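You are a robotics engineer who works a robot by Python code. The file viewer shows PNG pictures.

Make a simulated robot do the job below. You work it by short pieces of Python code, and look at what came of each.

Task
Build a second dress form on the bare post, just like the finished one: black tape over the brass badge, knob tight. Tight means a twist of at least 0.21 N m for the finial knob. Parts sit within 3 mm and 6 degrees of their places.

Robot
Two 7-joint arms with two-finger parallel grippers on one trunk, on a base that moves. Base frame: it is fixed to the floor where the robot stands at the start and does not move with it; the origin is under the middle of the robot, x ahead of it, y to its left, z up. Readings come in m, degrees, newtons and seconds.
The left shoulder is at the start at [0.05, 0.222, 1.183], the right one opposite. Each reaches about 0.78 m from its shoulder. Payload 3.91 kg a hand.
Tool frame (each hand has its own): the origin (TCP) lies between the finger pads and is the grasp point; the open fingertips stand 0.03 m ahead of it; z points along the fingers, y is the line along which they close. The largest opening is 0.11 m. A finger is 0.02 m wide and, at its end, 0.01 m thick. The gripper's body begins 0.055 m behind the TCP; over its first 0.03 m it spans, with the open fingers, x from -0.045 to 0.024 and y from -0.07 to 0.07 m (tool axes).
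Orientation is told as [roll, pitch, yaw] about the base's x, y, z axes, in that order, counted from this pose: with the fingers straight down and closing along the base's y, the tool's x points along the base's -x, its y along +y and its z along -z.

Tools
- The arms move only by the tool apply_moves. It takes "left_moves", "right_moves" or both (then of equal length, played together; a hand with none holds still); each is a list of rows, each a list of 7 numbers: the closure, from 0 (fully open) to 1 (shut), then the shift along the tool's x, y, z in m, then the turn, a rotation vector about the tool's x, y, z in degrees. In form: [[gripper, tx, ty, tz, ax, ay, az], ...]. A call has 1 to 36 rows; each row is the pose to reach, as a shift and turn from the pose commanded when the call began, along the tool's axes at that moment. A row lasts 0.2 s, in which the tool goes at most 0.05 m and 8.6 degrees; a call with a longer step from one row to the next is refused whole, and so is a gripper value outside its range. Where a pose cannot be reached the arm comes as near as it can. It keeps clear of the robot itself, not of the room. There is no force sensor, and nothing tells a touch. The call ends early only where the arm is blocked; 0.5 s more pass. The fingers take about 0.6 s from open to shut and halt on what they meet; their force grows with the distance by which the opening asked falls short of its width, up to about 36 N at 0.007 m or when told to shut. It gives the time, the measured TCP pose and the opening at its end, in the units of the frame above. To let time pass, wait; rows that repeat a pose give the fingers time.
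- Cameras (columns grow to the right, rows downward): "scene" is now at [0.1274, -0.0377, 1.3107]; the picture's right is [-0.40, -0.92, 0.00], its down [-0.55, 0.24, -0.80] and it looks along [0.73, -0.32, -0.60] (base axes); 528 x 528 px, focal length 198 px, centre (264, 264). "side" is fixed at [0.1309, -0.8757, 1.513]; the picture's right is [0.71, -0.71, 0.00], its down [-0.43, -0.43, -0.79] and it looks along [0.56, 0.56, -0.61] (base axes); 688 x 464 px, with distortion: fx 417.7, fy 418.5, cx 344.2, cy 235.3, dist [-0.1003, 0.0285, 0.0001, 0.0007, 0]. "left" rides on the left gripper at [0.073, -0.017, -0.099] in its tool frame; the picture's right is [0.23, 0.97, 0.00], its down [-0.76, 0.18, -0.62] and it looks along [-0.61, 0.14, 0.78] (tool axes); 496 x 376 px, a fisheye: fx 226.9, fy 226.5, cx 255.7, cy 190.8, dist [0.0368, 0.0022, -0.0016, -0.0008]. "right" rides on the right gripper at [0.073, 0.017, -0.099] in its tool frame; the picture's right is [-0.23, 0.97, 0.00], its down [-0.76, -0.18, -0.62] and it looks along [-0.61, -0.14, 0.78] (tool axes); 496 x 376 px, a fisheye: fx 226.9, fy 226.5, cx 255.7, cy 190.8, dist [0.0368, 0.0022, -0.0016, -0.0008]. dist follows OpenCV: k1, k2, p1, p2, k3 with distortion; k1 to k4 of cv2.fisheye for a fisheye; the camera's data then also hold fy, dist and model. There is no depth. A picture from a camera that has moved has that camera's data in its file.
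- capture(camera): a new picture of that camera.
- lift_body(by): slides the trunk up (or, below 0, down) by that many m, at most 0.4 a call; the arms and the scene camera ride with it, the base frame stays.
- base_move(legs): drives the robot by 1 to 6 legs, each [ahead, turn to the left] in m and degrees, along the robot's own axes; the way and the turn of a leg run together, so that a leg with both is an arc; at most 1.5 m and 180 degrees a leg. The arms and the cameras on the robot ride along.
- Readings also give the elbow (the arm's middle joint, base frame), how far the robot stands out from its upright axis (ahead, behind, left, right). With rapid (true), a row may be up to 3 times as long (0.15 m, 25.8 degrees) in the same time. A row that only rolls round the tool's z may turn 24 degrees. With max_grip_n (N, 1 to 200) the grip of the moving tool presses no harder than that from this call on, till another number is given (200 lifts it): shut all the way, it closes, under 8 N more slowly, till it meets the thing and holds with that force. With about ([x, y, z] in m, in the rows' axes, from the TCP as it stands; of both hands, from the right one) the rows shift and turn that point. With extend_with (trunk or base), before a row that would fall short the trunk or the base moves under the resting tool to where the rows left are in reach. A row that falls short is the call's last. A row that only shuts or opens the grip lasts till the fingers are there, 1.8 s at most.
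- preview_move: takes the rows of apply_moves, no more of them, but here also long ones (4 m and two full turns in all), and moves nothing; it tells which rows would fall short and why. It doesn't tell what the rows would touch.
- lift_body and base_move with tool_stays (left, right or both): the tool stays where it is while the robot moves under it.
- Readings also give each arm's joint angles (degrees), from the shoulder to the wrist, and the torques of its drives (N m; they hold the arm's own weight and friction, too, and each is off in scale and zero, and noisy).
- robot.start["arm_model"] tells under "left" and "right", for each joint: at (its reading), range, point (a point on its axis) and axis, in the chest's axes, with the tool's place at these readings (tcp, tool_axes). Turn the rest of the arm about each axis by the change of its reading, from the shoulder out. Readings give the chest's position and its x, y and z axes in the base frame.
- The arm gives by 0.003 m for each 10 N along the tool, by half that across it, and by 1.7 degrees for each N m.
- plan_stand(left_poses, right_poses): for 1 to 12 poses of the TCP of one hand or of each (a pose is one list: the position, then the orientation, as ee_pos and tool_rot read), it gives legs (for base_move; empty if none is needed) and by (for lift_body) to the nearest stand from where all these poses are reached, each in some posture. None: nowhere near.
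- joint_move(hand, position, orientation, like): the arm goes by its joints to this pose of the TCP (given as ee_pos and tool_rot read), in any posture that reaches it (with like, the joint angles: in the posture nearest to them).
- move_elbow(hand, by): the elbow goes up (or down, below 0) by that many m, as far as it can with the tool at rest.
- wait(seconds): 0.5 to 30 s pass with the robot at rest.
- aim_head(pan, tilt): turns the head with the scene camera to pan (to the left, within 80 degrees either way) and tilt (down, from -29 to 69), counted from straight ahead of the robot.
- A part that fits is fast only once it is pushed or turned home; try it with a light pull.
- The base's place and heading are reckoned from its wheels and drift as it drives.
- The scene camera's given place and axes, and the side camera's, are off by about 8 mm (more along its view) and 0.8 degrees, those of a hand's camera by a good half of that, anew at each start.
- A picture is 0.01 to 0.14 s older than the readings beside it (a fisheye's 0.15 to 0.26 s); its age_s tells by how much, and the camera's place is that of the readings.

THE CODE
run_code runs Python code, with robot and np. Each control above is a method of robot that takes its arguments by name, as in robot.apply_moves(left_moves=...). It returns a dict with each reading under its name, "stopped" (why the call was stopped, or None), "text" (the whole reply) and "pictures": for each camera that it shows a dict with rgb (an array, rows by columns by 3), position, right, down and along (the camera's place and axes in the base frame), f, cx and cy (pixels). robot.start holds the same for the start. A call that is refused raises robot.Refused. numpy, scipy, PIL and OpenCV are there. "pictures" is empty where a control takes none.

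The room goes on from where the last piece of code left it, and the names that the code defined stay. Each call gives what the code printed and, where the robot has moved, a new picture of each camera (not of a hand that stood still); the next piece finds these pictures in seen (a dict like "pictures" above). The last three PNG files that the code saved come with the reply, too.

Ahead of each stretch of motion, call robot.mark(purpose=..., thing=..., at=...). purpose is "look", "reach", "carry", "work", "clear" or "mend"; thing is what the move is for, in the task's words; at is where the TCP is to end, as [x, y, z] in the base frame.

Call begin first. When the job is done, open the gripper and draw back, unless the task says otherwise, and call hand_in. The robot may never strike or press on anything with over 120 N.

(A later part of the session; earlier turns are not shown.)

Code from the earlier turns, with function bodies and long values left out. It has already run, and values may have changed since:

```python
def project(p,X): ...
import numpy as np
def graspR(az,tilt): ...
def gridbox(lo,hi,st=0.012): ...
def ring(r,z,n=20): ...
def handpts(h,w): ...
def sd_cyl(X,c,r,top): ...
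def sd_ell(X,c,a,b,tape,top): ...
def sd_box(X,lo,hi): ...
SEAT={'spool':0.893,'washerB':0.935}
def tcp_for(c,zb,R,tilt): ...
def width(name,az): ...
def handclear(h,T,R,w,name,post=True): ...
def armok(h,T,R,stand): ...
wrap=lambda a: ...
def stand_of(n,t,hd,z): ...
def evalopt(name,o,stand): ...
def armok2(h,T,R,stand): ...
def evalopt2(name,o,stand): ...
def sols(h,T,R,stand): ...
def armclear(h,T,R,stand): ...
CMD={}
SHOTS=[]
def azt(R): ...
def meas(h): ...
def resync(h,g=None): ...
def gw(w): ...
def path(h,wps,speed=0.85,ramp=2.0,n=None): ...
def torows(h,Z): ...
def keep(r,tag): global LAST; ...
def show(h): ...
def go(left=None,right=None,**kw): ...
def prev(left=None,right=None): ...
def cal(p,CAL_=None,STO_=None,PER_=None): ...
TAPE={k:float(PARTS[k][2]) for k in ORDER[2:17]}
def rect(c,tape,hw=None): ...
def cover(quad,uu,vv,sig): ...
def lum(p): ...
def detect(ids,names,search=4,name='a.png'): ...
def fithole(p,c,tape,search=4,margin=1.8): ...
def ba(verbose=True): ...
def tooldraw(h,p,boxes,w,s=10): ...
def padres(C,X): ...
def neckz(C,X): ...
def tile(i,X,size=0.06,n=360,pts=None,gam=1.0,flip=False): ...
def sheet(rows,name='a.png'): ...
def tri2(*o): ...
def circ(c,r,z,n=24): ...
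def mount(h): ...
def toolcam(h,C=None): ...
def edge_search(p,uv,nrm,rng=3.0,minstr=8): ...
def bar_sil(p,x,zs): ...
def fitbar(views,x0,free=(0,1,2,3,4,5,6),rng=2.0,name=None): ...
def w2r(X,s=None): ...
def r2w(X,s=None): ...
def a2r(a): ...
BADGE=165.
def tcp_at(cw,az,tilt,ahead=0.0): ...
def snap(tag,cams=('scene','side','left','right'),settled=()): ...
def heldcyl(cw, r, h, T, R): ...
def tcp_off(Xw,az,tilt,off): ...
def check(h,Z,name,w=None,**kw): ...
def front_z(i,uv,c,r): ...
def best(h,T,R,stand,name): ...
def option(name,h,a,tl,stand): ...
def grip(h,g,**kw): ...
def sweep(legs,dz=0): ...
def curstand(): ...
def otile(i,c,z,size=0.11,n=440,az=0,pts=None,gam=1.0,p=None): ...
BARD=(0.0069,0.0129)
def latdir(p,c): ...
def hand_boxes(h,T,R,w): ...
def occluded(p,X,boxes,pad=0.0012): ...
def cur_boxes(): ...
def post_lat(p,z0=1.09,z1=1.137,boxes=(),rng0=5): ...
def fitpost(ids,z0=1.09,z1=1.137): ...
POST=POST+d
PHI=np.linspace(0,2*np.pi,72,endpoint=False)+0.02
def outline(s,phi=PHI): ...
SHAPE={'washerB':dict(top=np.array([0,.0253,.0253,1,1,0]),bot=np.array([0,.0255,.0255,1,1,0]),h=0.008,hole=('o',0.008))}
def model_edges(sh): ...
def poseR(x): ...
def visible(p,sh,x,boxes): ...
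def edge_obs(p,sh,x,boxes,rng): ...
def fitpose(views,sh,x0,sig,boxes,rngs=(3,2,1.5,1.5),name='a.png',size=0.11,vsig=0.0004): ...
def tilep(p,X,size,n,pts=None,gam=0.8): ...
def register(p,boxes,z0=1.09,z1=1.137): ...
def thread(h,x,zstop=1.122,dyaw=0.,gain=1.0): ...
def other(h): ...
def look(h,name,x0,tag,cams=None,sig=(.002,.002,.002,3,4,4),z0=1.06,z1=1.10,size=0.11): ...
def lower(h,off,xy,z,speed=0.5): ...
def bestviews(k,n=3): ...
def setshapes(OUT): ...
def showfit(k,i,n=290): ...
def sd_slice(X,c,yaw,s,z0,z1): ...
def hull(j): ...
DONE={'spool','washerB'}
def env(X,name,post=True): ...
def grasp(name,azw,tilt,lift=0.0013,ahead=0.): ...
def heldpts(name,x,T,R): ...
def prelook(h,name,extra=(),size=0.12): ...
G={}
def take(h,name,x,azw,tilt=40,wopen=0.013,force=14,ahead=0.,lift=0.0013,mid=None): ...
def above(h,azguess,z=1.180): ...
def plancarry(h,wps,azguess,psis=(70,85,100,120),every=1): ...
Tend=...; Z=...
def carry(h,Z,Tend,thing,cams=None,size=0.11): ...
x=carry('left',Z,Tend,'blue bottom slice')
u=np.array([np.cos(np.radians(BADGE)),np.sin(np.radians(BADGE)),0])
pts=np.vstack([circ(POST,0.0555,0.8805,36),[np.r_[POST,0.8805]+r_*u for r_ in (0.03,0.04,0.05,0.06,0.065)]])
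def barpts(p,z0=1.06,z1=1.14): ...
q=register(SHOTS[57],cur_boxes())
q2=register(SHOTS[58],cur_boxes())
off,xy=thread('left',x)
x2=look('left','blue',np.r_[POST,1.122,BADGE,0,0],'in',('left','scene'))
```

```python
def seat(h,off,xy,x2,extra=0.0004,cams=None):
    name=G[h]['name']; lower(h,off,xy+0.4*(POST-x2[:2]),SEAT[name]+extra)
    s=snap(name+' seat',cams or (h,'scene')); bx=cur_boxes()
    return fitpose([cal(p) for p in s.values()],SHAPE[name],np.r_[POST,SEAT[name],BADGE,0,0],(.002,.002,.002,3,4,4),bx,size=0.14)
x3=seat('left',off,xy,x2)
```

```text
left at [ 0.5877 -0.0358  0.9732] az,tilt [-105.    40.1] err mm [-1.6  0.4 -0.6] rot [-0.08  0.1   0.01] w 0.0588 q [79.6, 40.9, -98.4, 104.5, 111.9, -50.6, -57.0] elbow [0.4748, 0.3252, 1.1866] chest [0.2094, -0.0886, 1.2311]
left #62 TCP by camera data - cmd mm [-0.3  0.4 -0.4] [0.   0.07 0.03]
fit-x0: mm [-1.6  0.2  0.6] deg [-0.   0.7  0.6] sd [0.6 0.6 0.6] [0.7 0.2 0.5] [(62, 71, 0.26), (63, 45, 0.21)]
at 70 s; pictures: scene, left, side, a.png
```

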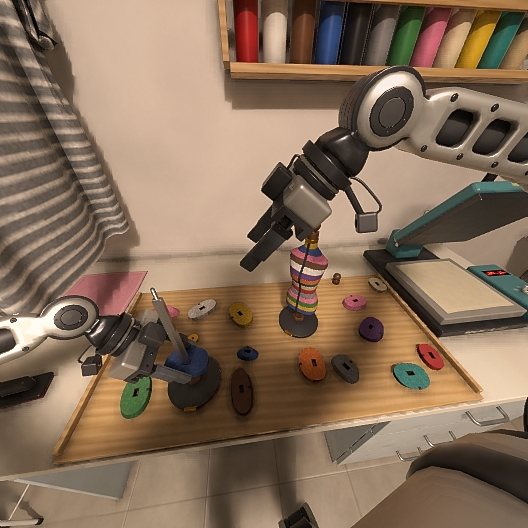

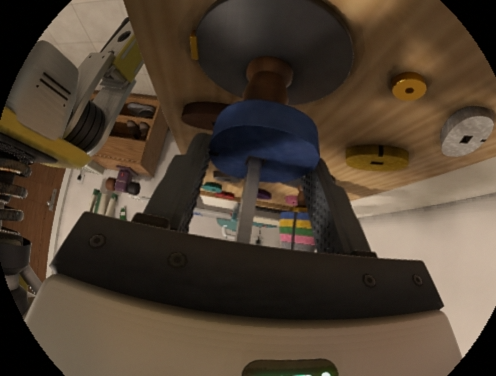

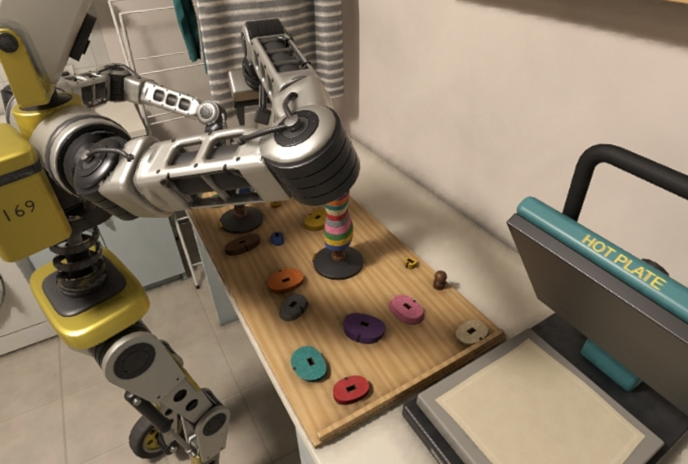

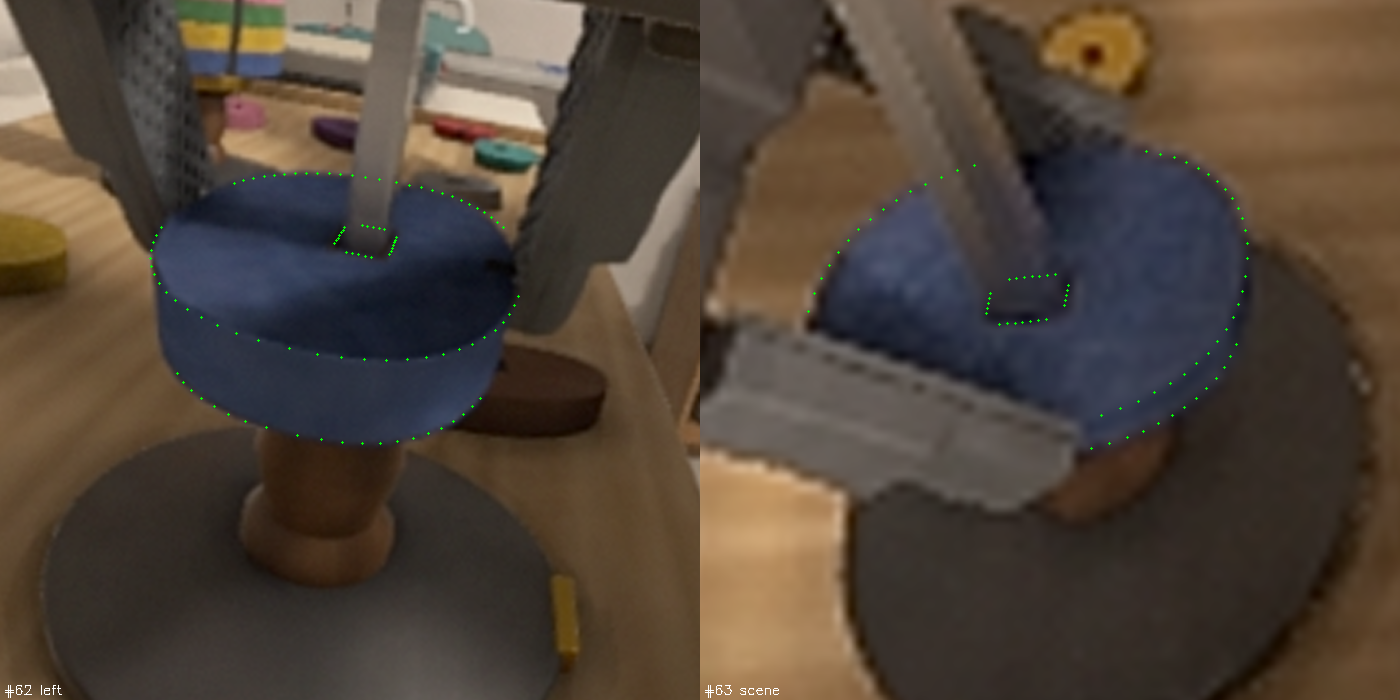

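```python
def pre(name,azw,tilt=40,back=0.04,up=0.02,ahead=0.):
    T,w,_=grasp(name,azw,tilt,ahead=ahead); R=graspR(azw,tilt); return T-back*R[:,2]+[0,0,up],T,w
def dry(h,wopen,wps,name,tail=None,psis=(70,85,100,120),every=1,**kw):
    """plan a way that begins with the fingers opened to wopen"""
    g0=CMD[h]['g']; CMD[h]['g']=gw(wopen) if wopen else g0; Z=path(h,wps,ramp=2.5,**kw); CMD[h]['g']=g0
    Za=Z if tail is None else np.vstack([Z,tail]); check(h,Za,name,psis=psis,every=every); prev(**{h:Za}); return Z
DONE.add('blue')
azy=wrap(TAPE['yellow']+180); Tp,Tg,w=pre('yellow',azy); c=CMD['left']; go_=gw(0.076)
Z=dry('left',0.076,[(c['T']-0.045*c['R'][:,2],-103,38,go_),([0.665,-0.02,1.035],-85,34,gw(0.085)),([0.712,-0.09,1.0],-79,37,gw(0.1)),(Tp,azy,40,gw(w+0.013))],'yellow',[np.r_[Tg,azy,40,gw(w+0.013)]])
```

```text
0 [ 0.59  -0.031  0.979] -104 39 stack 5 post 10 tab 79 | q4 105 mg [39 39 39 17] arm [39 35 32 32]
 1 [ 0.592 -0.015  0.996] -104 38 stack 13 post 24 tab 96 | q4 106 mg [37 37 37 17] arm [30 28 27 28]
 2 [ 0.61  -0.009  1.02 ]  -99 36 post 19 towel 30 tab 118 | q4 106 mg [38 38 38 17] arm [23 22 21 22]
 3 [ 0.633 -0.012  1.029]  -92 35 post 3 towel 31 tab 128 | q4 104 mg [40 40 40 18] arm [21 19 17 19]
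 4 [ 0.659 -0.018  1.035]  -86 34 post 16 towel 36 tab 133 | q4 100 mg [42 43 43 20] arm [14 11 11 14]
 5 [ 0.688 -0.04   1.027]  -81 34 post 38 stack 44 tab 125 | q4 93 mg [46 50 44 22] arm [13  9  8 12]
 6 [ 0.706 -0.07   1.011]  -79 36 post 48 stack 50 tab 110 | q4 87 mg [50 52 44 23] arm [20 14 12 17]
 7 [ 0.713 -0.102  0.993]  -78 37 post 50 stack 60 tab 91 | q4 83 mg [45 46 43 24] arm [33 25 23 28]
 8 [ 0.715 -0.134  0.971]  -77 38 post 54 stack 54 tab 70 | q4 78 mg [40 41 40 24] arm [46 39 35 40]
 9 [ 0.716 -0.152  0.957]  -77 39 stack 41 white 48 tab 56 | q4 75 mg [37 38 36 23] arm [36 39 40 38]
10 [ 0.716 -0.158  0.952]  -77 40 stack 37 white 47 tab 51 | q4 74 mg [36 37 35 23] arm [33 36 37 35]
11 [ 0.721 -0.184  0.901]  -77 40 white 31 stack 32 tab 1 | q4 62 mg [29 29 28 21] arm [19 23 24 22]
12 rows: every row is in reach
at 70 s; pictures: scene, side
```

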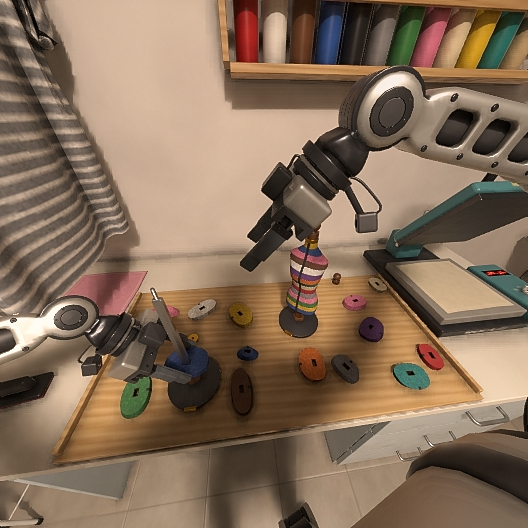

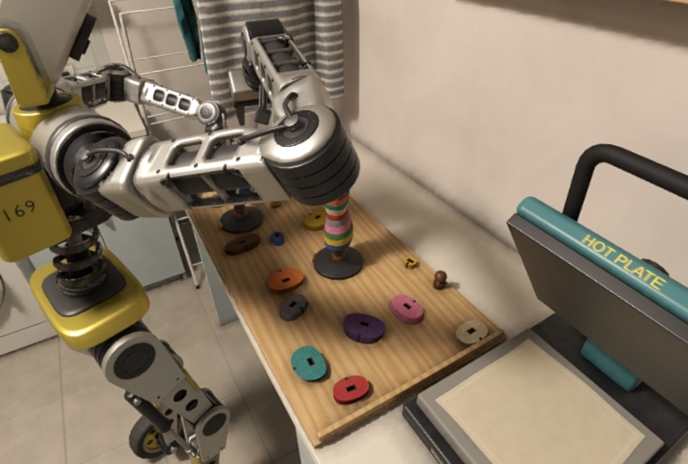

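```python
Z=dry('left',0.076,[(c['T']-0.05*c['R'][:,2],-103,36,go_),([0.64,0.012,1.03],-85,25,gw(0.076)),([0.708,-0.06,1.01],-78,27,gw(0.09)),(Tp,azy,40,gw(w+0.013))],'yellow',[np.r_[Tg,azy,40,gw(w+0.013)]])
```

```text
0 [ 0.59  -0.031  0.98 ] -104 39 stack 6 post 9 tab 80 | q4 105 mg [39 39 39 17] arm [39 35 32 33]
 1 [ 0.593 -0.016  0.999] -104 37 stack 16 post 23 tab 98 | q4 106 mg [37 37 37 17] arm [31 29 28 29]
 2 [0.604 0.001 1.019] -100 33 towel 31 post 32 tab 117 | q4 107 mg [36 36 36 17] arm [26 25 24 25]
 3 [0.615 0.007 1.025]  -94 29 post 28 towel 36 tab 123 | q4 108 mg [36 36 36 18] arm [28 27 27 28]
 4 [0.629 0.011 1.029]  -88 25 post 26 towel 39 tab 127 | q4 107 mg [34 37 37 18] arm [29 28 27 29]
 5 [0.66  0.002 1.028]  -82 25 post 30 stack 40 tab 125 | q4 101 mg [35 43 43 20] arm [18 16 16 19]
 6 [ 0.689 -0.026  1.021]  -79 25 stack 38 post 41 tab 118 | q4 93 mg [38 49 44 23] arm [17 13 13 18]
 7 [ 0.708 -0.06   1.01 ]  -78 26 stack 48 post 53 tab 108 | q4 85 mg [41 49 44 24] arm [24 19 18 24]
 8 [ 0.713 -0.097  0.993]  -77 30 post 50 stack 59 tab 90 | q4 81 mg [42 44 43 25] arm [36 29 27 35]
 9 [ 0.715 -0.131  0.971]  -77 35 post 54 white 56 tab 69 | q4 78 mg [39 40 39 24] arm [44 40 36 43]
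10 [ 0.716 -0.152  0.957]  -77 38 stack 43 white 48 tab 56 | q4 75 mg [37 38 36 23] arm [36 39 40 37]
11 [ 0.716 -0.158  0.952]  -77 40 stack 37 white 47 tab 51 | q4 74 mg [36 37 35 23] arm [33 36 37 35]
12 [ 0.721 -0.184  0.901]  -77 40 white 31 stack 32 tab 1 | q4 62 mg [29 29 28 21] arm [19 23 24 22]
13 rows: every row is in reach
at 70 s; pictures: scene, side
```

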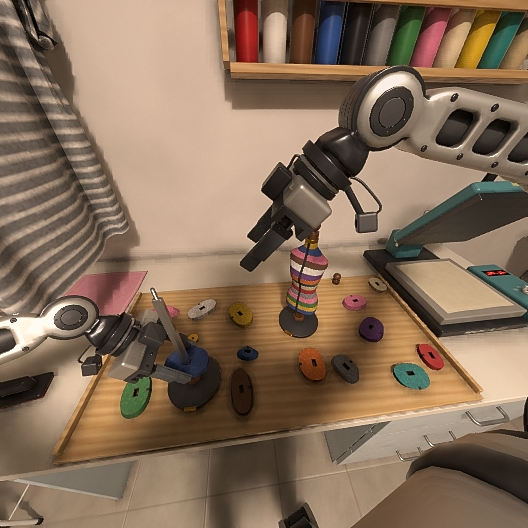

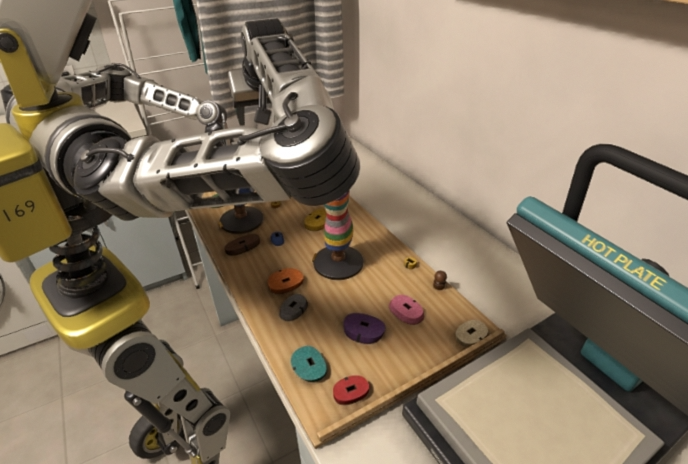

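```python
def leave(h,wopen,Z,thing,nxt,Tg,Zo=None):
    robot.mark(purpose='clear',thing=thing,at=list(Z[2][:3])); grip(h,gw(wopen))
    robot.mark(purpose='reach',thing=nxt,at=list(Tg))
    return go(**({h:Z} if Zo is None else {h:Z,other(h):Zo}))
ZR=path('right',[([0.578,-0.215,1.215],75,38,gw(0.095))],n=len(Z))
leave('left',0.076,Z,'blue bottom slice','yellow hip slice',Tg,ZR)
x,s=prelook('left','yellow')
```

```text
left at [ 0.5879 -0.0358  0.9732] az,tilt [-105.    40.1] err mm [-1.4  0.4 -0.6] rot [-0.08  0.1   0.01] w 0.0757 q [79.6, 40.9, -98.4, 104.5, 111.9, -50.6, -57.0] elbow [0.4748, 0.3252, 1.1866] chest [0.2095, -0.0886, 1.2311]
left at [ 0.7153 -0.1578  0.9516] az,tilt [-77.6  40.1] err mm [-0.3  0.6 -0.3] rot [-0.13  0.13  0.09] w 0.1009 q [79.1, 13.4, -99.5, 74.6, 100.4, -38.3, -26.9] elbow [0.5367, 0.196, 1.1687] chest [0.2088, -0.0882, 1.228]
right at [ 0.5775 -0.2143  1.2157] az,tilt [75. 38.] err mm [-0.5  0.7  0.7] rot [-0.02 -0.08  0.04] w 0.0946 q [119.0, 65.5, -93.5, 123.6, 121.5, -65.2, -13.7] elbow [0.403, -0.5687, 1.2964] chest [0.2088, -0.0882, 1.228]
left #64 TCP by camera data - cmd mm [0.2 2.2 0.4] [-0.13  0.13 -0.05]
fit-x0: mm [-0.3 -0.7  0.2] deg [ 0.6  0.  -0. ] sd [0.7 0.8 0.3] [0.8 0.2 0.2] [(64, 95, 0.16)]
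at 73 s; pictures: scene, right, left, side, a.png
```

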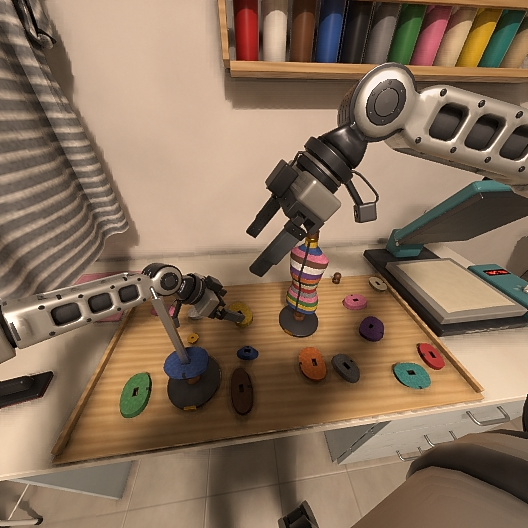

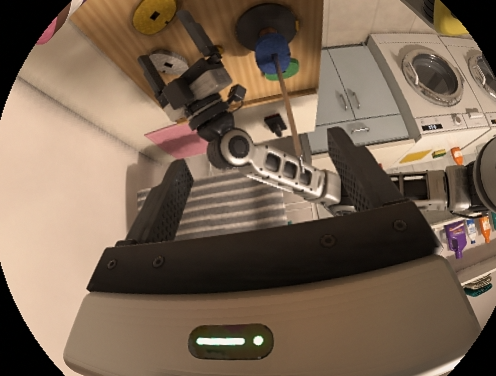

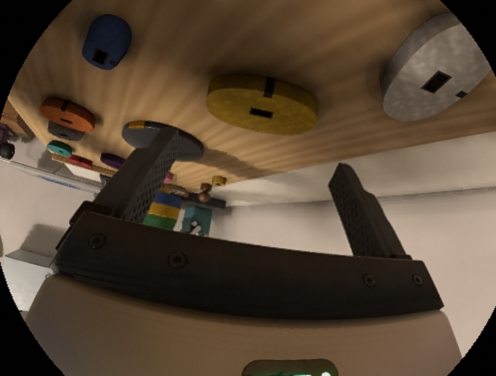

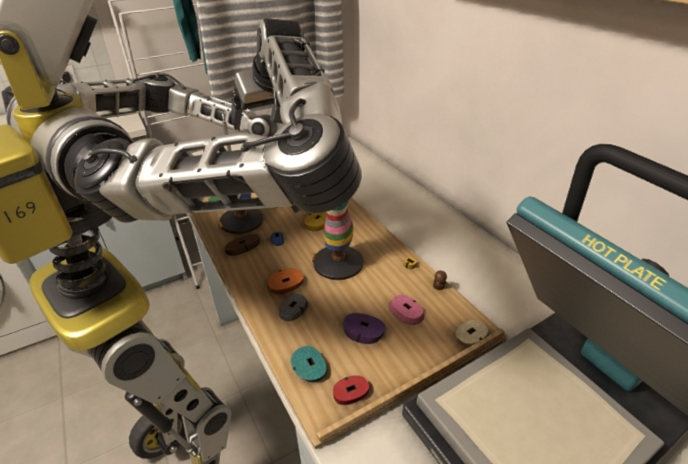

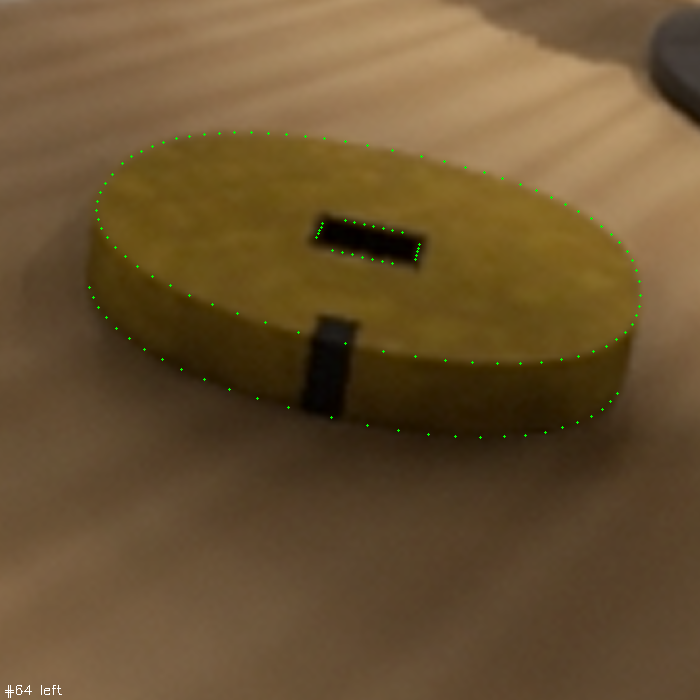

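```python
HW=[0.0103,0.0167]
take('left','yellow',x,azy+0.3)
c=CMD['left']
Z,Tend=plancarry('left',[(c['T']+[-0.003,0.012,0.055],-77,39,1),([0.70,-0.125,1.12],-70,36,1),([0.655,-0.085,1.222],-45,36,1)],-15,psis=(85,100,120))
```

```text
left at [ 0.721  -0.1833  0.9015] az,tilt [-77.7  40.1] err mm [0.1 0.6 0.3] rot [-0.13  0.13 -0.35] w 0.1009 q [73.0, 6.0, -100.0, 62.9, 101.7, -35.9, -33.4] elbow [0.5346, 0.1562, 1.1398] chest [0.2088, -0.0882, 1.2284]
left at [ 0.7209 -0.1831  0.9013] az,tilt [-77.3  40. ] err mm [0.  0.8 0.1] rot [ 0.02 -0.07  0.04] w 0.0867 q [73.1, 6.1, -100.3, 63.3, 101.2, -35.5, -32.6] elbow [0.5346, 0.1562, 1.1398] chest [0.2088, -0.0882, 1.2284]
expected width 0.0878
 0 [ 0.721 -0.183  0.908]  -77 39 stack 29 white 37 tab 7 held:white 49 | q4 64 mg [30 28 22] arm [23 24 22]
 1 [ 0.72  -0.178  0.927]  -77 39 stack 27 pbase 40 tab 27 held:white 48 | q4 67 mg [32 30 23] arm [26 28 25]
 2 [ 0.718 -0.171  0.96 ]  -76 38 stack 43 post 53 tab 59 held:white 61 | q4 73 mg [34 33 24] arm [29 30 28]
 3 [ 0.715 -0.161  0.999]  -76 38 post 48 stack 75 tab 98 held:white 90 | q4 78 mg [37 36 26] arm [32 34 32]
 4 [ 0.711 -0.151  1.037]  -74 37 post 46 stack 110 tab 136 held:stack 113 | q4 82 mg [39 38 27] arm [38 39 41]
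 5 [ 0.707 -0.139  1.075]  -73 36 post 50 ref 131 tab 174 held:post 122 | q4 86 mg [41 41 29] arm [40 41 53]
 6 [ 0.701 -0.127  1.113]  -70 36 post 42 towel 140 tab 212 held:post 111 | q4 89 mg [44 44 30] arm [42 44 57]
 7 [ 0.693 -0.115  1.15 ]  -66 36 post 39 towel 136 tab 249 held:post 98 | q4 93 mg [46 46 32] arm [45 49 63]
 8 [ 0.681 -0.105  1.185]  -59 36 post 52 towel 137 tab 284 held:post 85 | q4 97 mg [46 46 34] arm [54 60 76]
 9 [ 0.67  -0.095  1.21 ]  -52 36 post 75 towel 142 tab 308 held:post 74 | q4 101 mg [42 43 35] arm [64 73 90]
10 [ 0.657 -0.086  1.222]  -45 36 post 86 towel 151 tab 321 held:post 64 | q4 105 mg [38 39 37] arm [ 75  86 104]
11 [ 0.641 -0.076  1.222]  -38 36 post 77 towel 162 tab 321 held:post 49 | q4 110 mg [33 33 33] arm [ 86  98 118]
12 [ 0.624 -0.066  1.221]  -31 36 post 68 towel 166 tab 320 held:post 34 | q4 116 mg [28 28 28] arm [ 97 111 133]
13 [ 0.605 -0.057  1.219]  -25 38 post 56 towel 175 tab 318 held:post 23 | q4 121 mg [22 22 22] arm [106 123 149]
14 [ 0.589 -0.049  1.215]  -19 39 post 46 towel 177 tab 314 held:post 21 | q4 126 mg [18 18 18] arm [110 130 159]
15 [ 0.578 -0.045  1.212]  -16 39 post 44 towel 177 tab 311 held:post 25 | q4 129 mg [14 15 15] arm [111 133 165]
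16 [ 0.575 -0.044  1.211]  -15 40 post 43 towel 177 tab 310 held:post 28 | q4 129 mg [13 14 14] arm [111 133 166]
17 [ 0.575 -0.044  1.161]  -15 40 post 36 stack 175 tab 260 held:post 22 | q4 134 mg [10 10 10] arm [111 126 141]
18 [ 0.575 -0.044  1.103]  -15 40 post 12 stack 118 tab 202 held:post 22 | q4 136 mg [8 8 8] arm [104 104 104]
19 [ 0.575 -0.044  1.045]  -15 40 post 8 stack 60 tab 144 held:post 22 | q4 136 mg [8 8 8] arm [82 82 82]
20 [ 0.575 -0.044  0.987]  -15 40 stack 2 post 8 tab 87 held:stack 0 | q4 132 mg [11 11 11] arm [79 79 79]
21 rows: every row is in reach
at 76 s; pictures: scene, left, side
```

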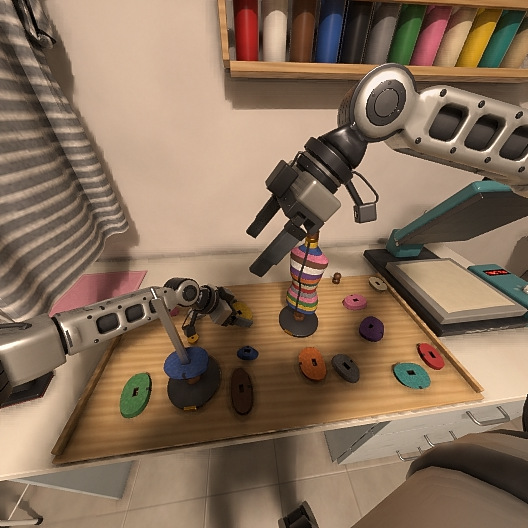

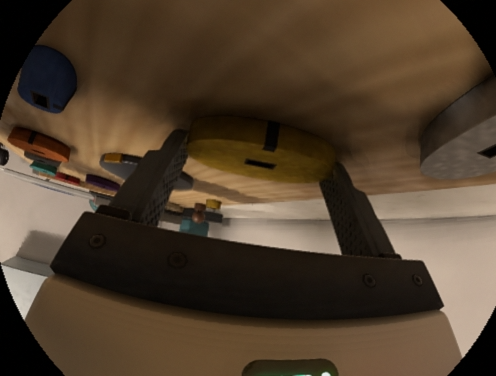

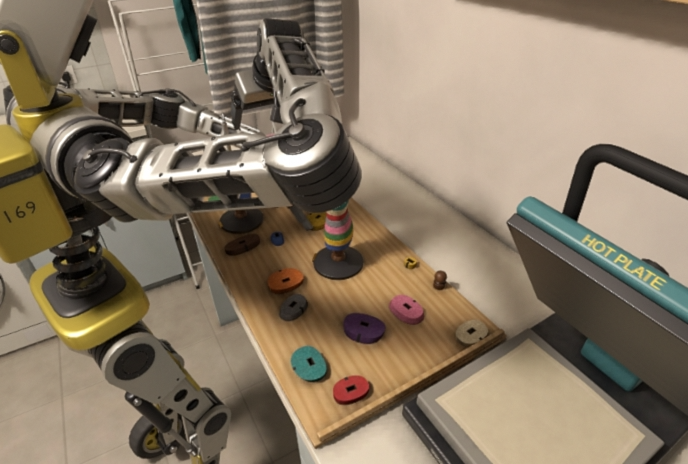

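```python
x=carry('left',Z,Tend,'yellow hip slice')
```

```text
left at [ 0.5749 -0.0429  1.213 ] az,tilt [-15.1  40.1] err mm [0.2 0.6 2.3] rot [ 0.05 -0.12 -0.12] w 0.0867 q [135.5, 29.2, -102.3, 130.4, 86.4, -68.5, 87.9] elbow [0.4367, 0.2698, 1.4209] chest [0.208, -0.0887, 1.2322]
left #65 TCP by camera data - cmd mm [-1.1  0.7  3.2] [-0.11 -0.23 -0.2 ]
right #67 TCP by camera data - cmd mm [ 0.6  0.4 -2.5] [-0.16 -0.05  0.04]
  #65 left post off by -0.4 mm (dir 82), width +1.3
  #66 scene post off by -0.3 mm (dir 106), width +0.7
  #67 right post off by 1.8 mm (dir 169), width -0.4
fit-x0: mm [ 1.3  0.4 -0. ] deg [1.2 0.3 0.7] sd [0.4 0.5 0.4] [1.3 0.5 0.7] [(65, 13, 0.14), (66, 47, 0.1), (67, 47, 0.17)]
at 80 s; pictures: scene, left, side, a.png
```

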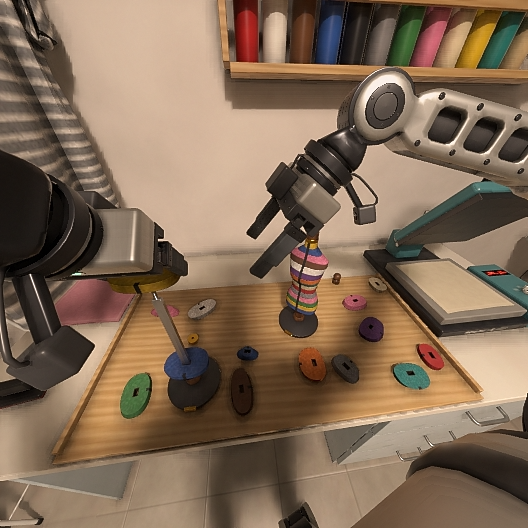

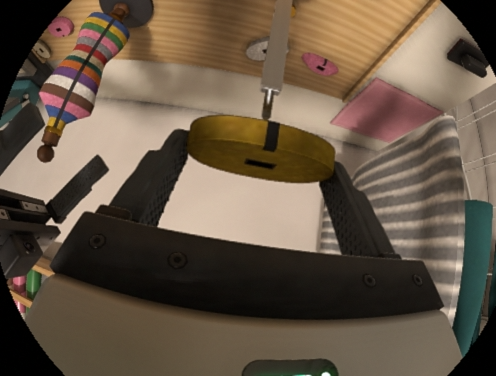

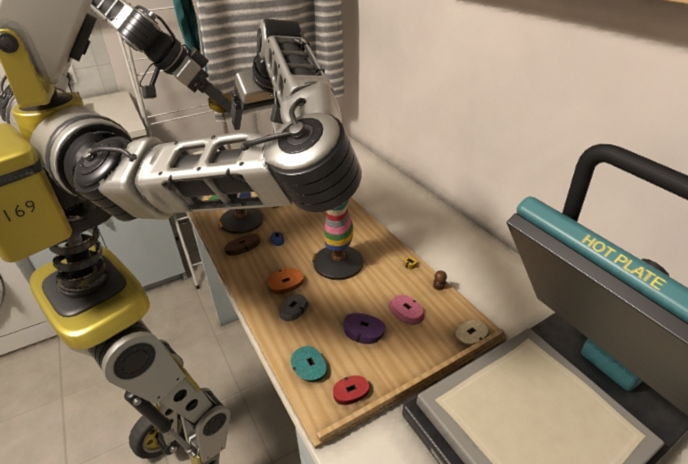

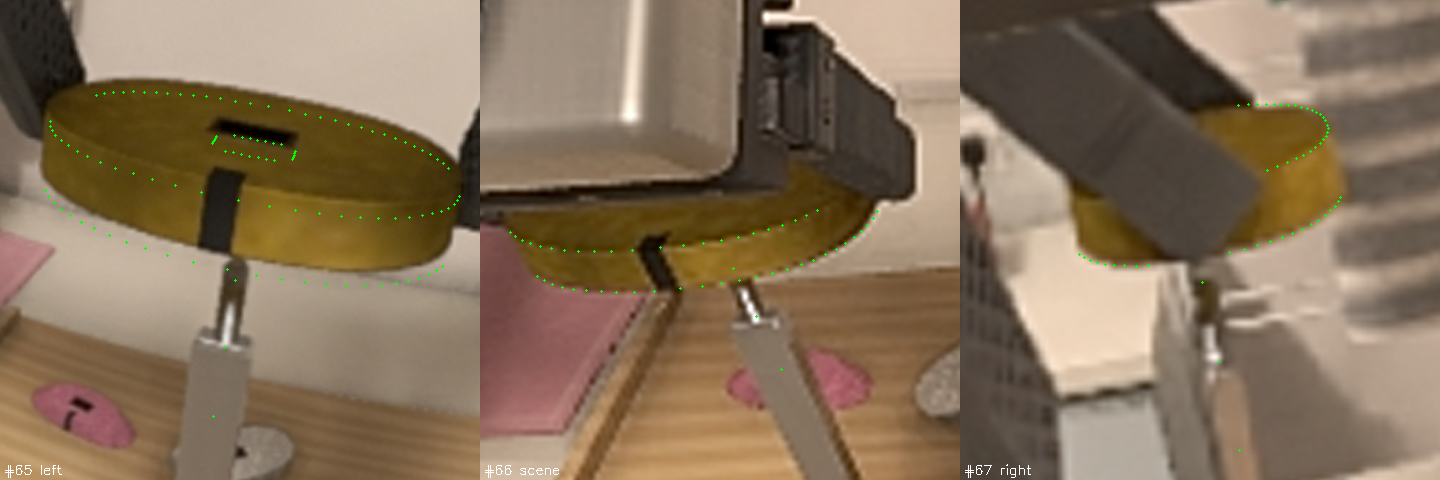

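```python
def look(h,name,x0,tag,cams=None,sig=(.002,.002,.002,3,4,4),z0=1.06,z1=1.10,size=0.11,s=None):
    s=s or snap(name+' '+tag,cams or (h,'scene',other(h)),settled=(other(h),)); bx=cur_boxes(); views=[register(p,bx,z0,z1) for p in s.values()]
    x0=np.array(x0,float)
    # start the holding hand's view where the part must be in that hand
    p=s[h]; dv=(p['Tc']-CMD[h]['T']); n3=latdir(views[0],x0); dv=dv-n3*(dv@n3)
    views[0]['position']=views[0]['position']-0.7*dv
    return fitpose(views,SHAPE[name],x0,sig,bx,rngs=(4,3,2,1.5,1.5),size=size)
r=robot.wait(seconds=0.5); keep(r,''); show('left')
x=look('left','yellow',np.r_[POST,1.180,BADGE,0,0],'above',z0=1.09,z1=1.137)
```

```text
left at [ 0.5748 -0.0432  1.2132] az,tilt [-15.2  40.1] err mm [0.1 0.3 2.5] rot [ 0.05 -0.12 -0.22] w 0.0867 q [135.5, 29.2, -102.3, 130.4, 86.4, -68.5, 87.8] elbow [0.4367, 0.2698, 1.4209] chest [0.208, -0.0887, 1.2322]
left #68 TCP by camera data - cmd mm [-1.3  0.5  3.2] [-0.11 -0.21 -0.25]
right #70 TCP by camera data - cmd mm [ 0.5  0.4 -2.3] [-0.16 -0.06  0.04]
  #68 left post off by -0.6 mm (dir 82), width +1.4
  #69 scene post off by -0.4 mm (dir 106), width +0.6
  #70 right post off by 2.0 mm (dir 169), width -0.1
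fit-x0: mm [1.1 0.6 0.7] deg [1.  0.3 0.4] sd [0.3 0.2 0.4] [0.7 0.2 0.2] [(68, 97, 0.16), (69, 45, 0.17), (70, 49, 0.12)]
at 80 s; pictures: scene, side, a.png
```

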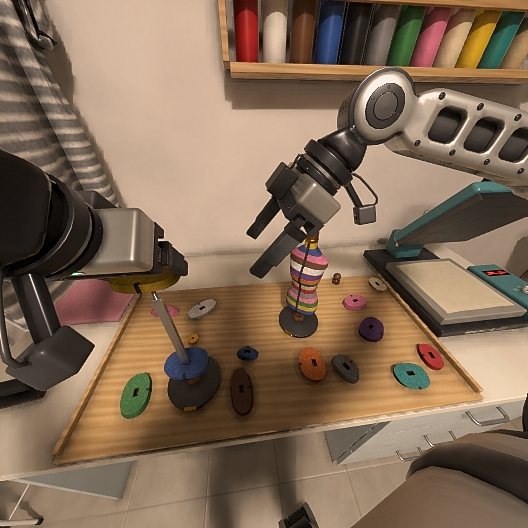

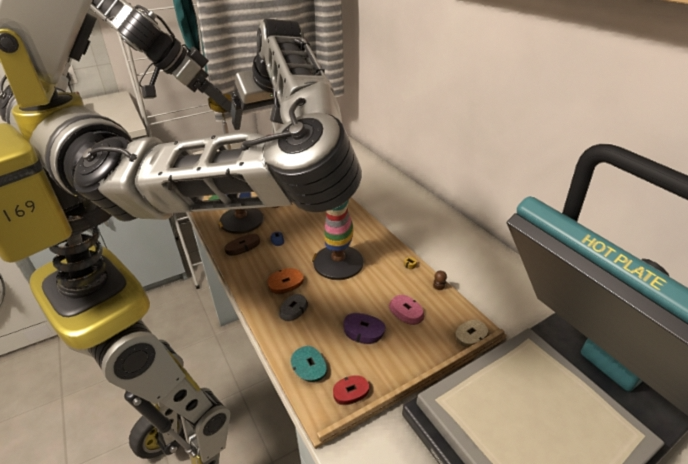

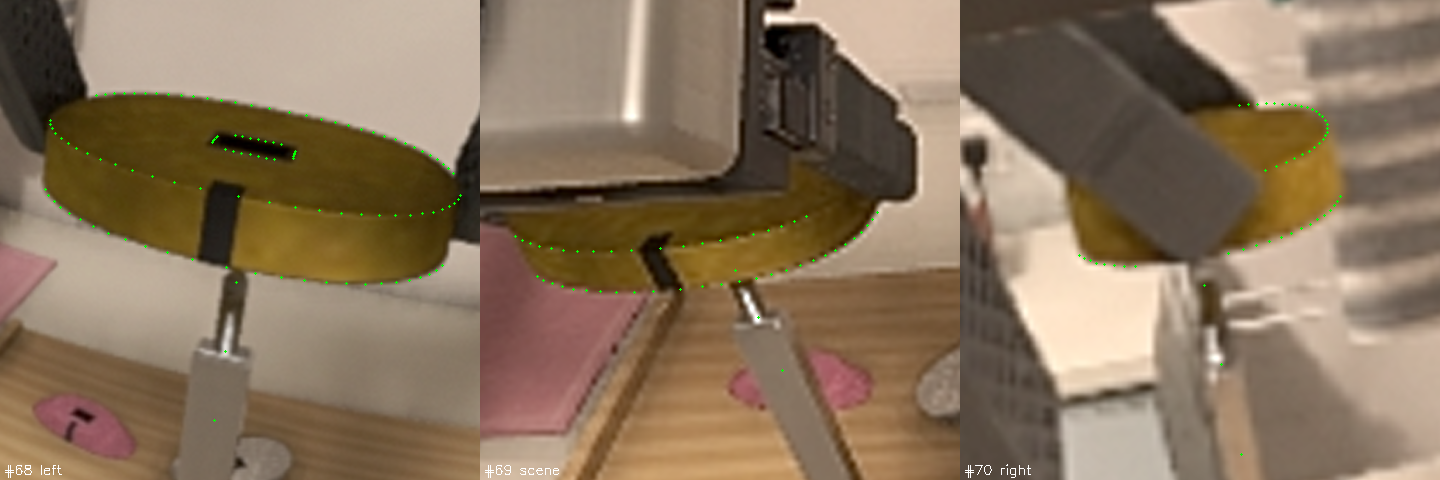

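```python
def threadcheck(h,x,cams=None):
    off,xy=thread(h,x,dyaw=0.7*(BADGE-x[3])); name=G[h]['name']
    x2=look(h,name,np.r_[POST,1.122,BADGE,0,0],'in',cams); return off,xy,x2
off,xy,x2=threadcheck('left',x,('left','right'))
```

```text
left at [ 0.5727 -0.043   1.153 ] az,tilt [-15.9  40.1] err mm [-1.  1.  1.] rot [-0.1  -0.08 -0.15] w 0.0867 q [129.6, 26.5, -108.4, 135.3, 73.3, -66.2, 97.6] elbow [0.4608, 0.2618, 1.3996] chest [0.208, -0.0887, 1.2325]
left #71 TCP by camera data - cmd mm [-1.1  0.1  2.3] [-0.12 -0.18  0.08]
right #72 TCP by camera data - cmd mm [ 0.6  0.4 -2.5] [-0.16 -0.05  0.04]
  #71 left post off by -0.2 mm (dir 82), width +0.8
  #72 right post off by 1.7 mm (dir 169), width -0.3
fit-x0: mm [ 0.3 -0.   0.2] deg [-2.  -0.2  0.6] sd [0.3 0.2 0.5] [0.7 0.2 0.2] [(71, 89, 0.13), (72, 54, 0.27)]
at 82 s; pictures: scene, left, side, a.png
```

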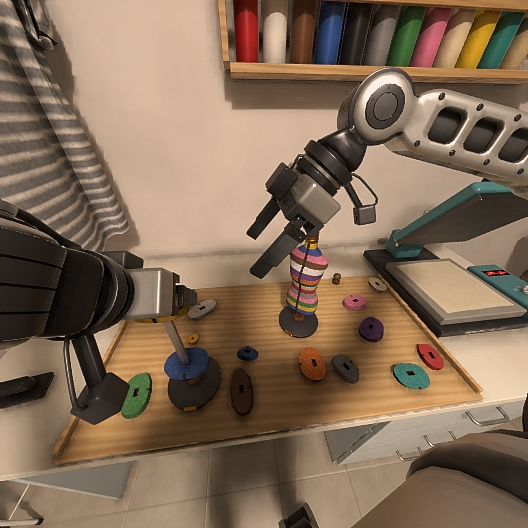

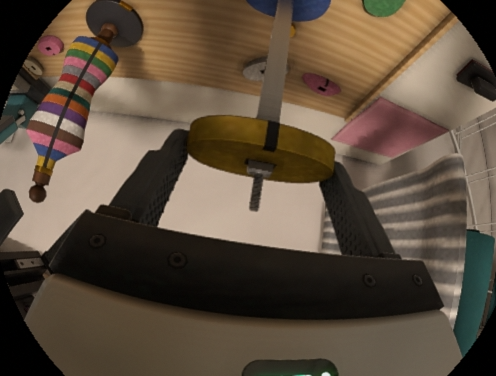

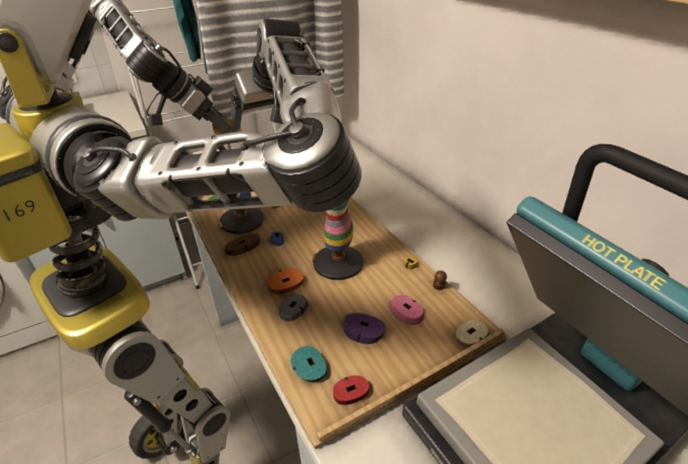

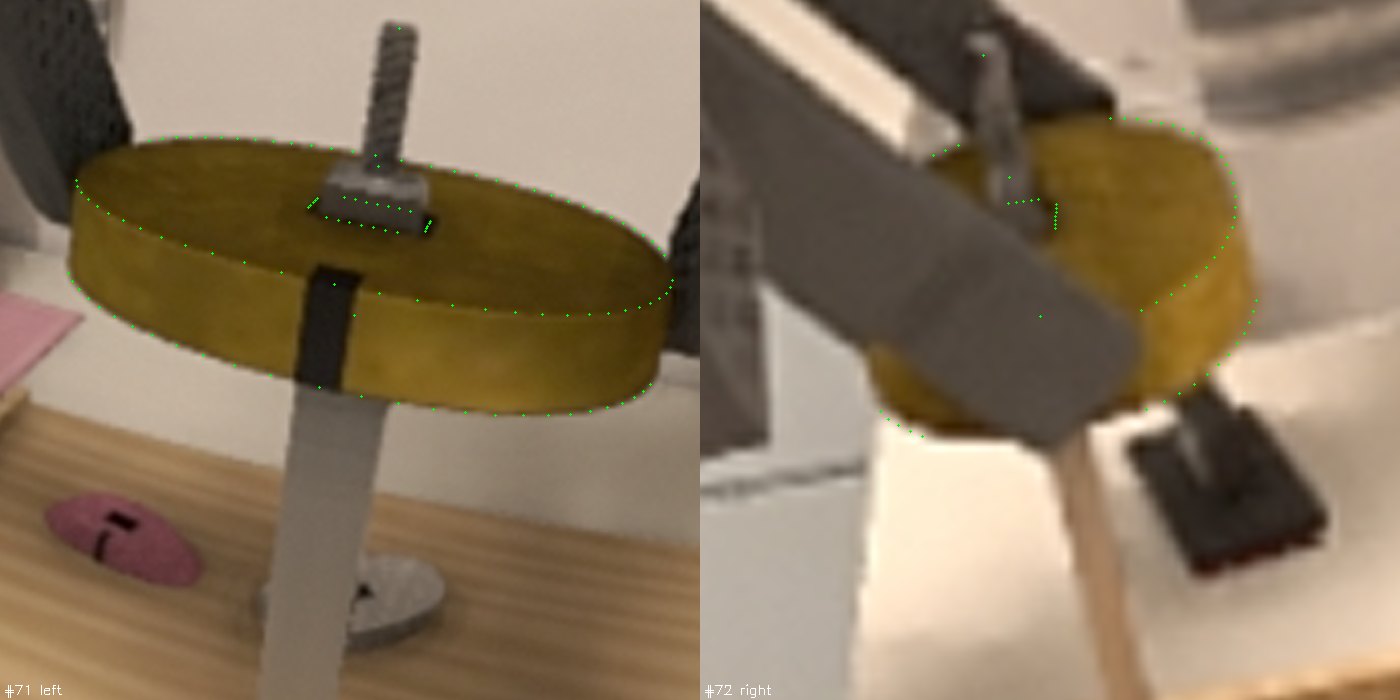

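```python
_me=model_edges
def model_edges(sh):
    X,T,K=_me(sh)
    if sh['hole'][0]=='o': return X,T,K
    ft,fb=sh['top'][0]+sh['top'][1],sh['bot'][0]+sh['bot'][1]; u=np.linspace(0.15,0.85,6); P_=[];Tt=[]
    for y in (-0.0022,0.0022):
        P_.append(np.c_[fb+(ft-fb)*u,0*u+y,sh['h']*u]); t=np.array([ft-fb,0,sh['h']]); Tt.append(np.tile(t/np.linalg.norm(t),(6,1)))
    return np.vstack([X]+P_),np.vstack([T]+Tt),np.r_[K,[3]*12]
_vis=visible
def visible(p,sh,x,boxes):
    ok=_vis(p,sh,x,boxes); X,T,K=model_edges(sh)
    if (K==3).any():
        cp=poseR(x).T@(p['position']-x[:3]); N=np.cross([0,1,0],T[-1]); v=cp-X[-1]; ok[K==3]=(N@v/np.linalg.norm(v)>0.45)&~occluded(p,X[K==3]@poseR(x).T+x[:3],boxes)
    return ok
def edge_obs(p,sh,x,boxes,rng):
    X,T,K=model_edges(sh); R=poseR(x); Xw=X@R.T+x[:3]; uv=project(p,Xw); t=project(p,Xw+1e-4*T@R.T)-uv; t/=np.linalg.norm(t,axis=1)[:,None]+1e-12; nr=np.stack([-t[:,1],t[:,0]],1)
    ok=visible(p,sh,x,boxes); n=len(PHI); H_=K==2; Tp_=K==3
    sep=np.abs(((uv[:n]-uv[n:2*n])*nr[:n]).sum(1)); both=ok[n:2*n]; ok[:n]&=~(both&(sep<rng+1.5)); ok[n:2*n]&=~(sep<rng+1.5)
    hs=np.ptp(uv[H_]@np.linalg.svd(uv[H_]-uv[H_].mean(0))[2][1])
    off,stn=edge_search(p,uv,nr,rng,7)
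    if hs<4.5 or rng>3: ok[H_]=False
    elif rng>hs*0.4: off[H_],stn[H_]=edge_search(p,uv[H_],nr[H_],max(1.5,hs*0.4),7)
    if Tp_.any():
        ws=abs((uv[-1]-uv[-7])@nr[-1])
        if ws<3.5 or rng>max(2,ws*0.45): ok[Tp_]=False
    ok&=np.isfinite(off); return ok,uv+nr*np.nan_to_num(off)[:,None],nr,np.where(Tp_,2,K)
x2=look('left','yellow',np.r_[POST,1.122,BADGE,0,0],'in',s={'left':SHOTS[71],'right':SHOTS[72]})
x3=seat('left',off,xy,x2,cams=('left','right'))
```

```text
#71 left post off by -0.2 mm (dir 82), width +0.8
  #72 right post off by 1.7 mm (dir 169), width -0.3
fit-x0: mm [ 0.2 -0.2  0.2] deg [-1.3 -0.1  0.6] sd [0.3 0.2 0.5] [0.3 0.2 0.2] [(71, 94, 0.13), (72, 54, 0.28)]
left at [ 0.5732 -0.0431  0.9868] az,tilt [-15.7  40. ] err mm [-0.4  0.9  0.9] rot [0.   0.   0.01] w 0.0867 q [104.2, 17.2, -126.9, 132.9, 34.4, -69.5, 117.2] elbow [0.5285, 0.2181, 1.2928] chest [0.2082, -0.0884, 1.2324]
left #73 TCP by camera data - cmd mm [-0.2  1.8  1. ] [-0.08 -0.1   0.01]
right #74 TCP by camera data - cmd mm [ 0.4  0.4 -2.3] [-0.16 -0.07  0.03]
fit-x0: mm [-0.4  0.4  0.5] deg [0.1 0.1 0.5] sd [0.6 0.6 0.5] [0.3 0.2 0.2] [(73, 95, 0.19), (74, 58, 0.35)]
at 84 s; pictures: scene, left, side, a.png
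```

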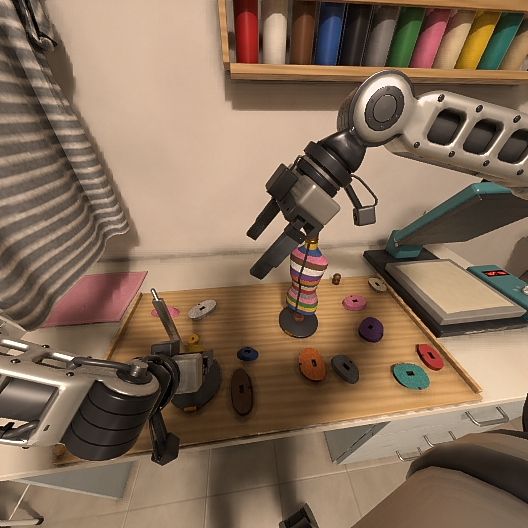

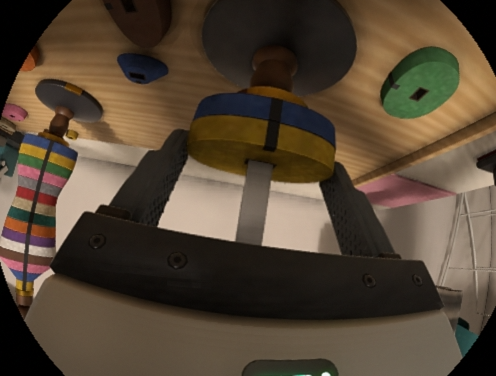

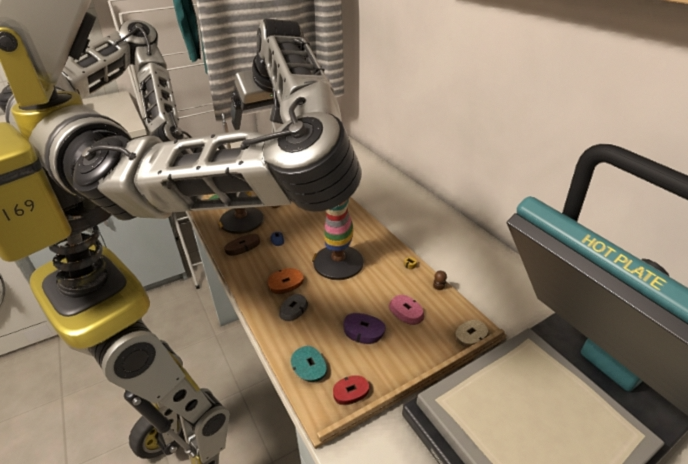

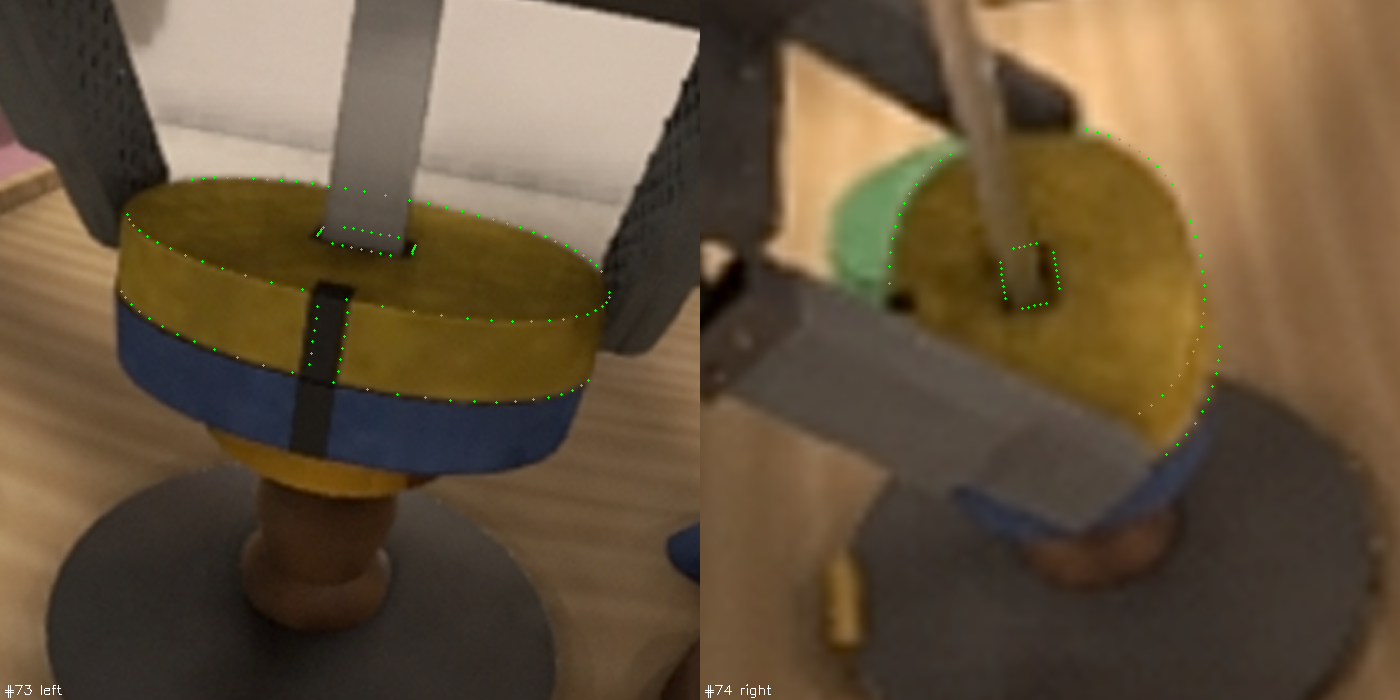

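```python
_me2=model_edges
def model_edges(sh):
    X,T,K=_me2(sh); X[K==3,1]*=0.0029/0.0022; return X,T,K
DONE.add('yellow')
azg=wrap(TAPE['green']+90); Tp,Tg,w=pre('green',azg,back=0.03,up=0.025); c=CMD['left']; go_=gw(0.102)
Z=dry('left',0.102,[(c['T']-0.035*c['R'][:,2]+[0,0.006,-0.002],-20,36,go_),([0.545,0.015,1.01],-26,30,gw(0.09)),([0.562,0.068,0.985],-14,35,gw(0.075)),(Tp,azg,40,gw(w+0.013))],'green',[np.r_[Tg,azg,40,gw(w+0.013)]],speed=0.7)
```

```text
0 [ 0.57  -0.043  0.991]  -16 39 stack 5 post 11 tab 90 | q4 133 mg [10 10 10 10] arm [82 82 82 82]
 1 [ 0.559 -0.039  1.005]  -18 37 stack 12 post 21 tab 104 | q4 136 mg [7 7 7 7] arm [90 90 90 90]
 2 [ 0.549 -0.022  1.011]  -21 34 stack 21 post 31 tab 109 | q4 139 mg [5 5 5 5] arm [96 96 96 96]
 3 [0.545 0.005 1.01 ]  -25 30 stack 22 post 33 tab 108 | q4 140 mg [3 3 3 3] arm [104 104 104 104]
 4 [0.548 0.035 1.006]  -24 30 stack 22 post 38 tab 104 | q4 142 mg [2 2 2 2] arm [121 121 121 121]
 5 [0.555 0.054 0.997]  -19 32 stack 18 pbase 43 tab 95 | q4 142 mg [2 2 2 2] arm [130 130 130 130]
 6 [0.562 0.067 0.986]  -14 34 stack 22 pbase 43 tab 84 | q4 141 mg [2 2 2 2] arm [136 136 136 136]
 7 [0.566 0.076 0.968]   -9 37 stack 29 pbase 46 tab 67 | q4 140 mg [3 3 3 3] arm [140 140 140 140]
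 8 [0.568 0.078 0.954]   -7 39 stack 32 pbase 44 tab 53 | q4 139 mg [5 5 5 5] arm [140 140 140 140]
 9 [0.569 0.079 0.949]   -6 40 stack 32 pbase 40 tab 49 | q4 138 mg [5 5 5 5] arm [140 140 140 140]
10 [0.588 0.076 0.901]   -6 40 pbase 16 stack 30 tab 1 | q4 128 mg [15 15 15  7] arm [112 112 112 112]
11 rows: every row is in reach
at 84 s; pictures: scene, side
```

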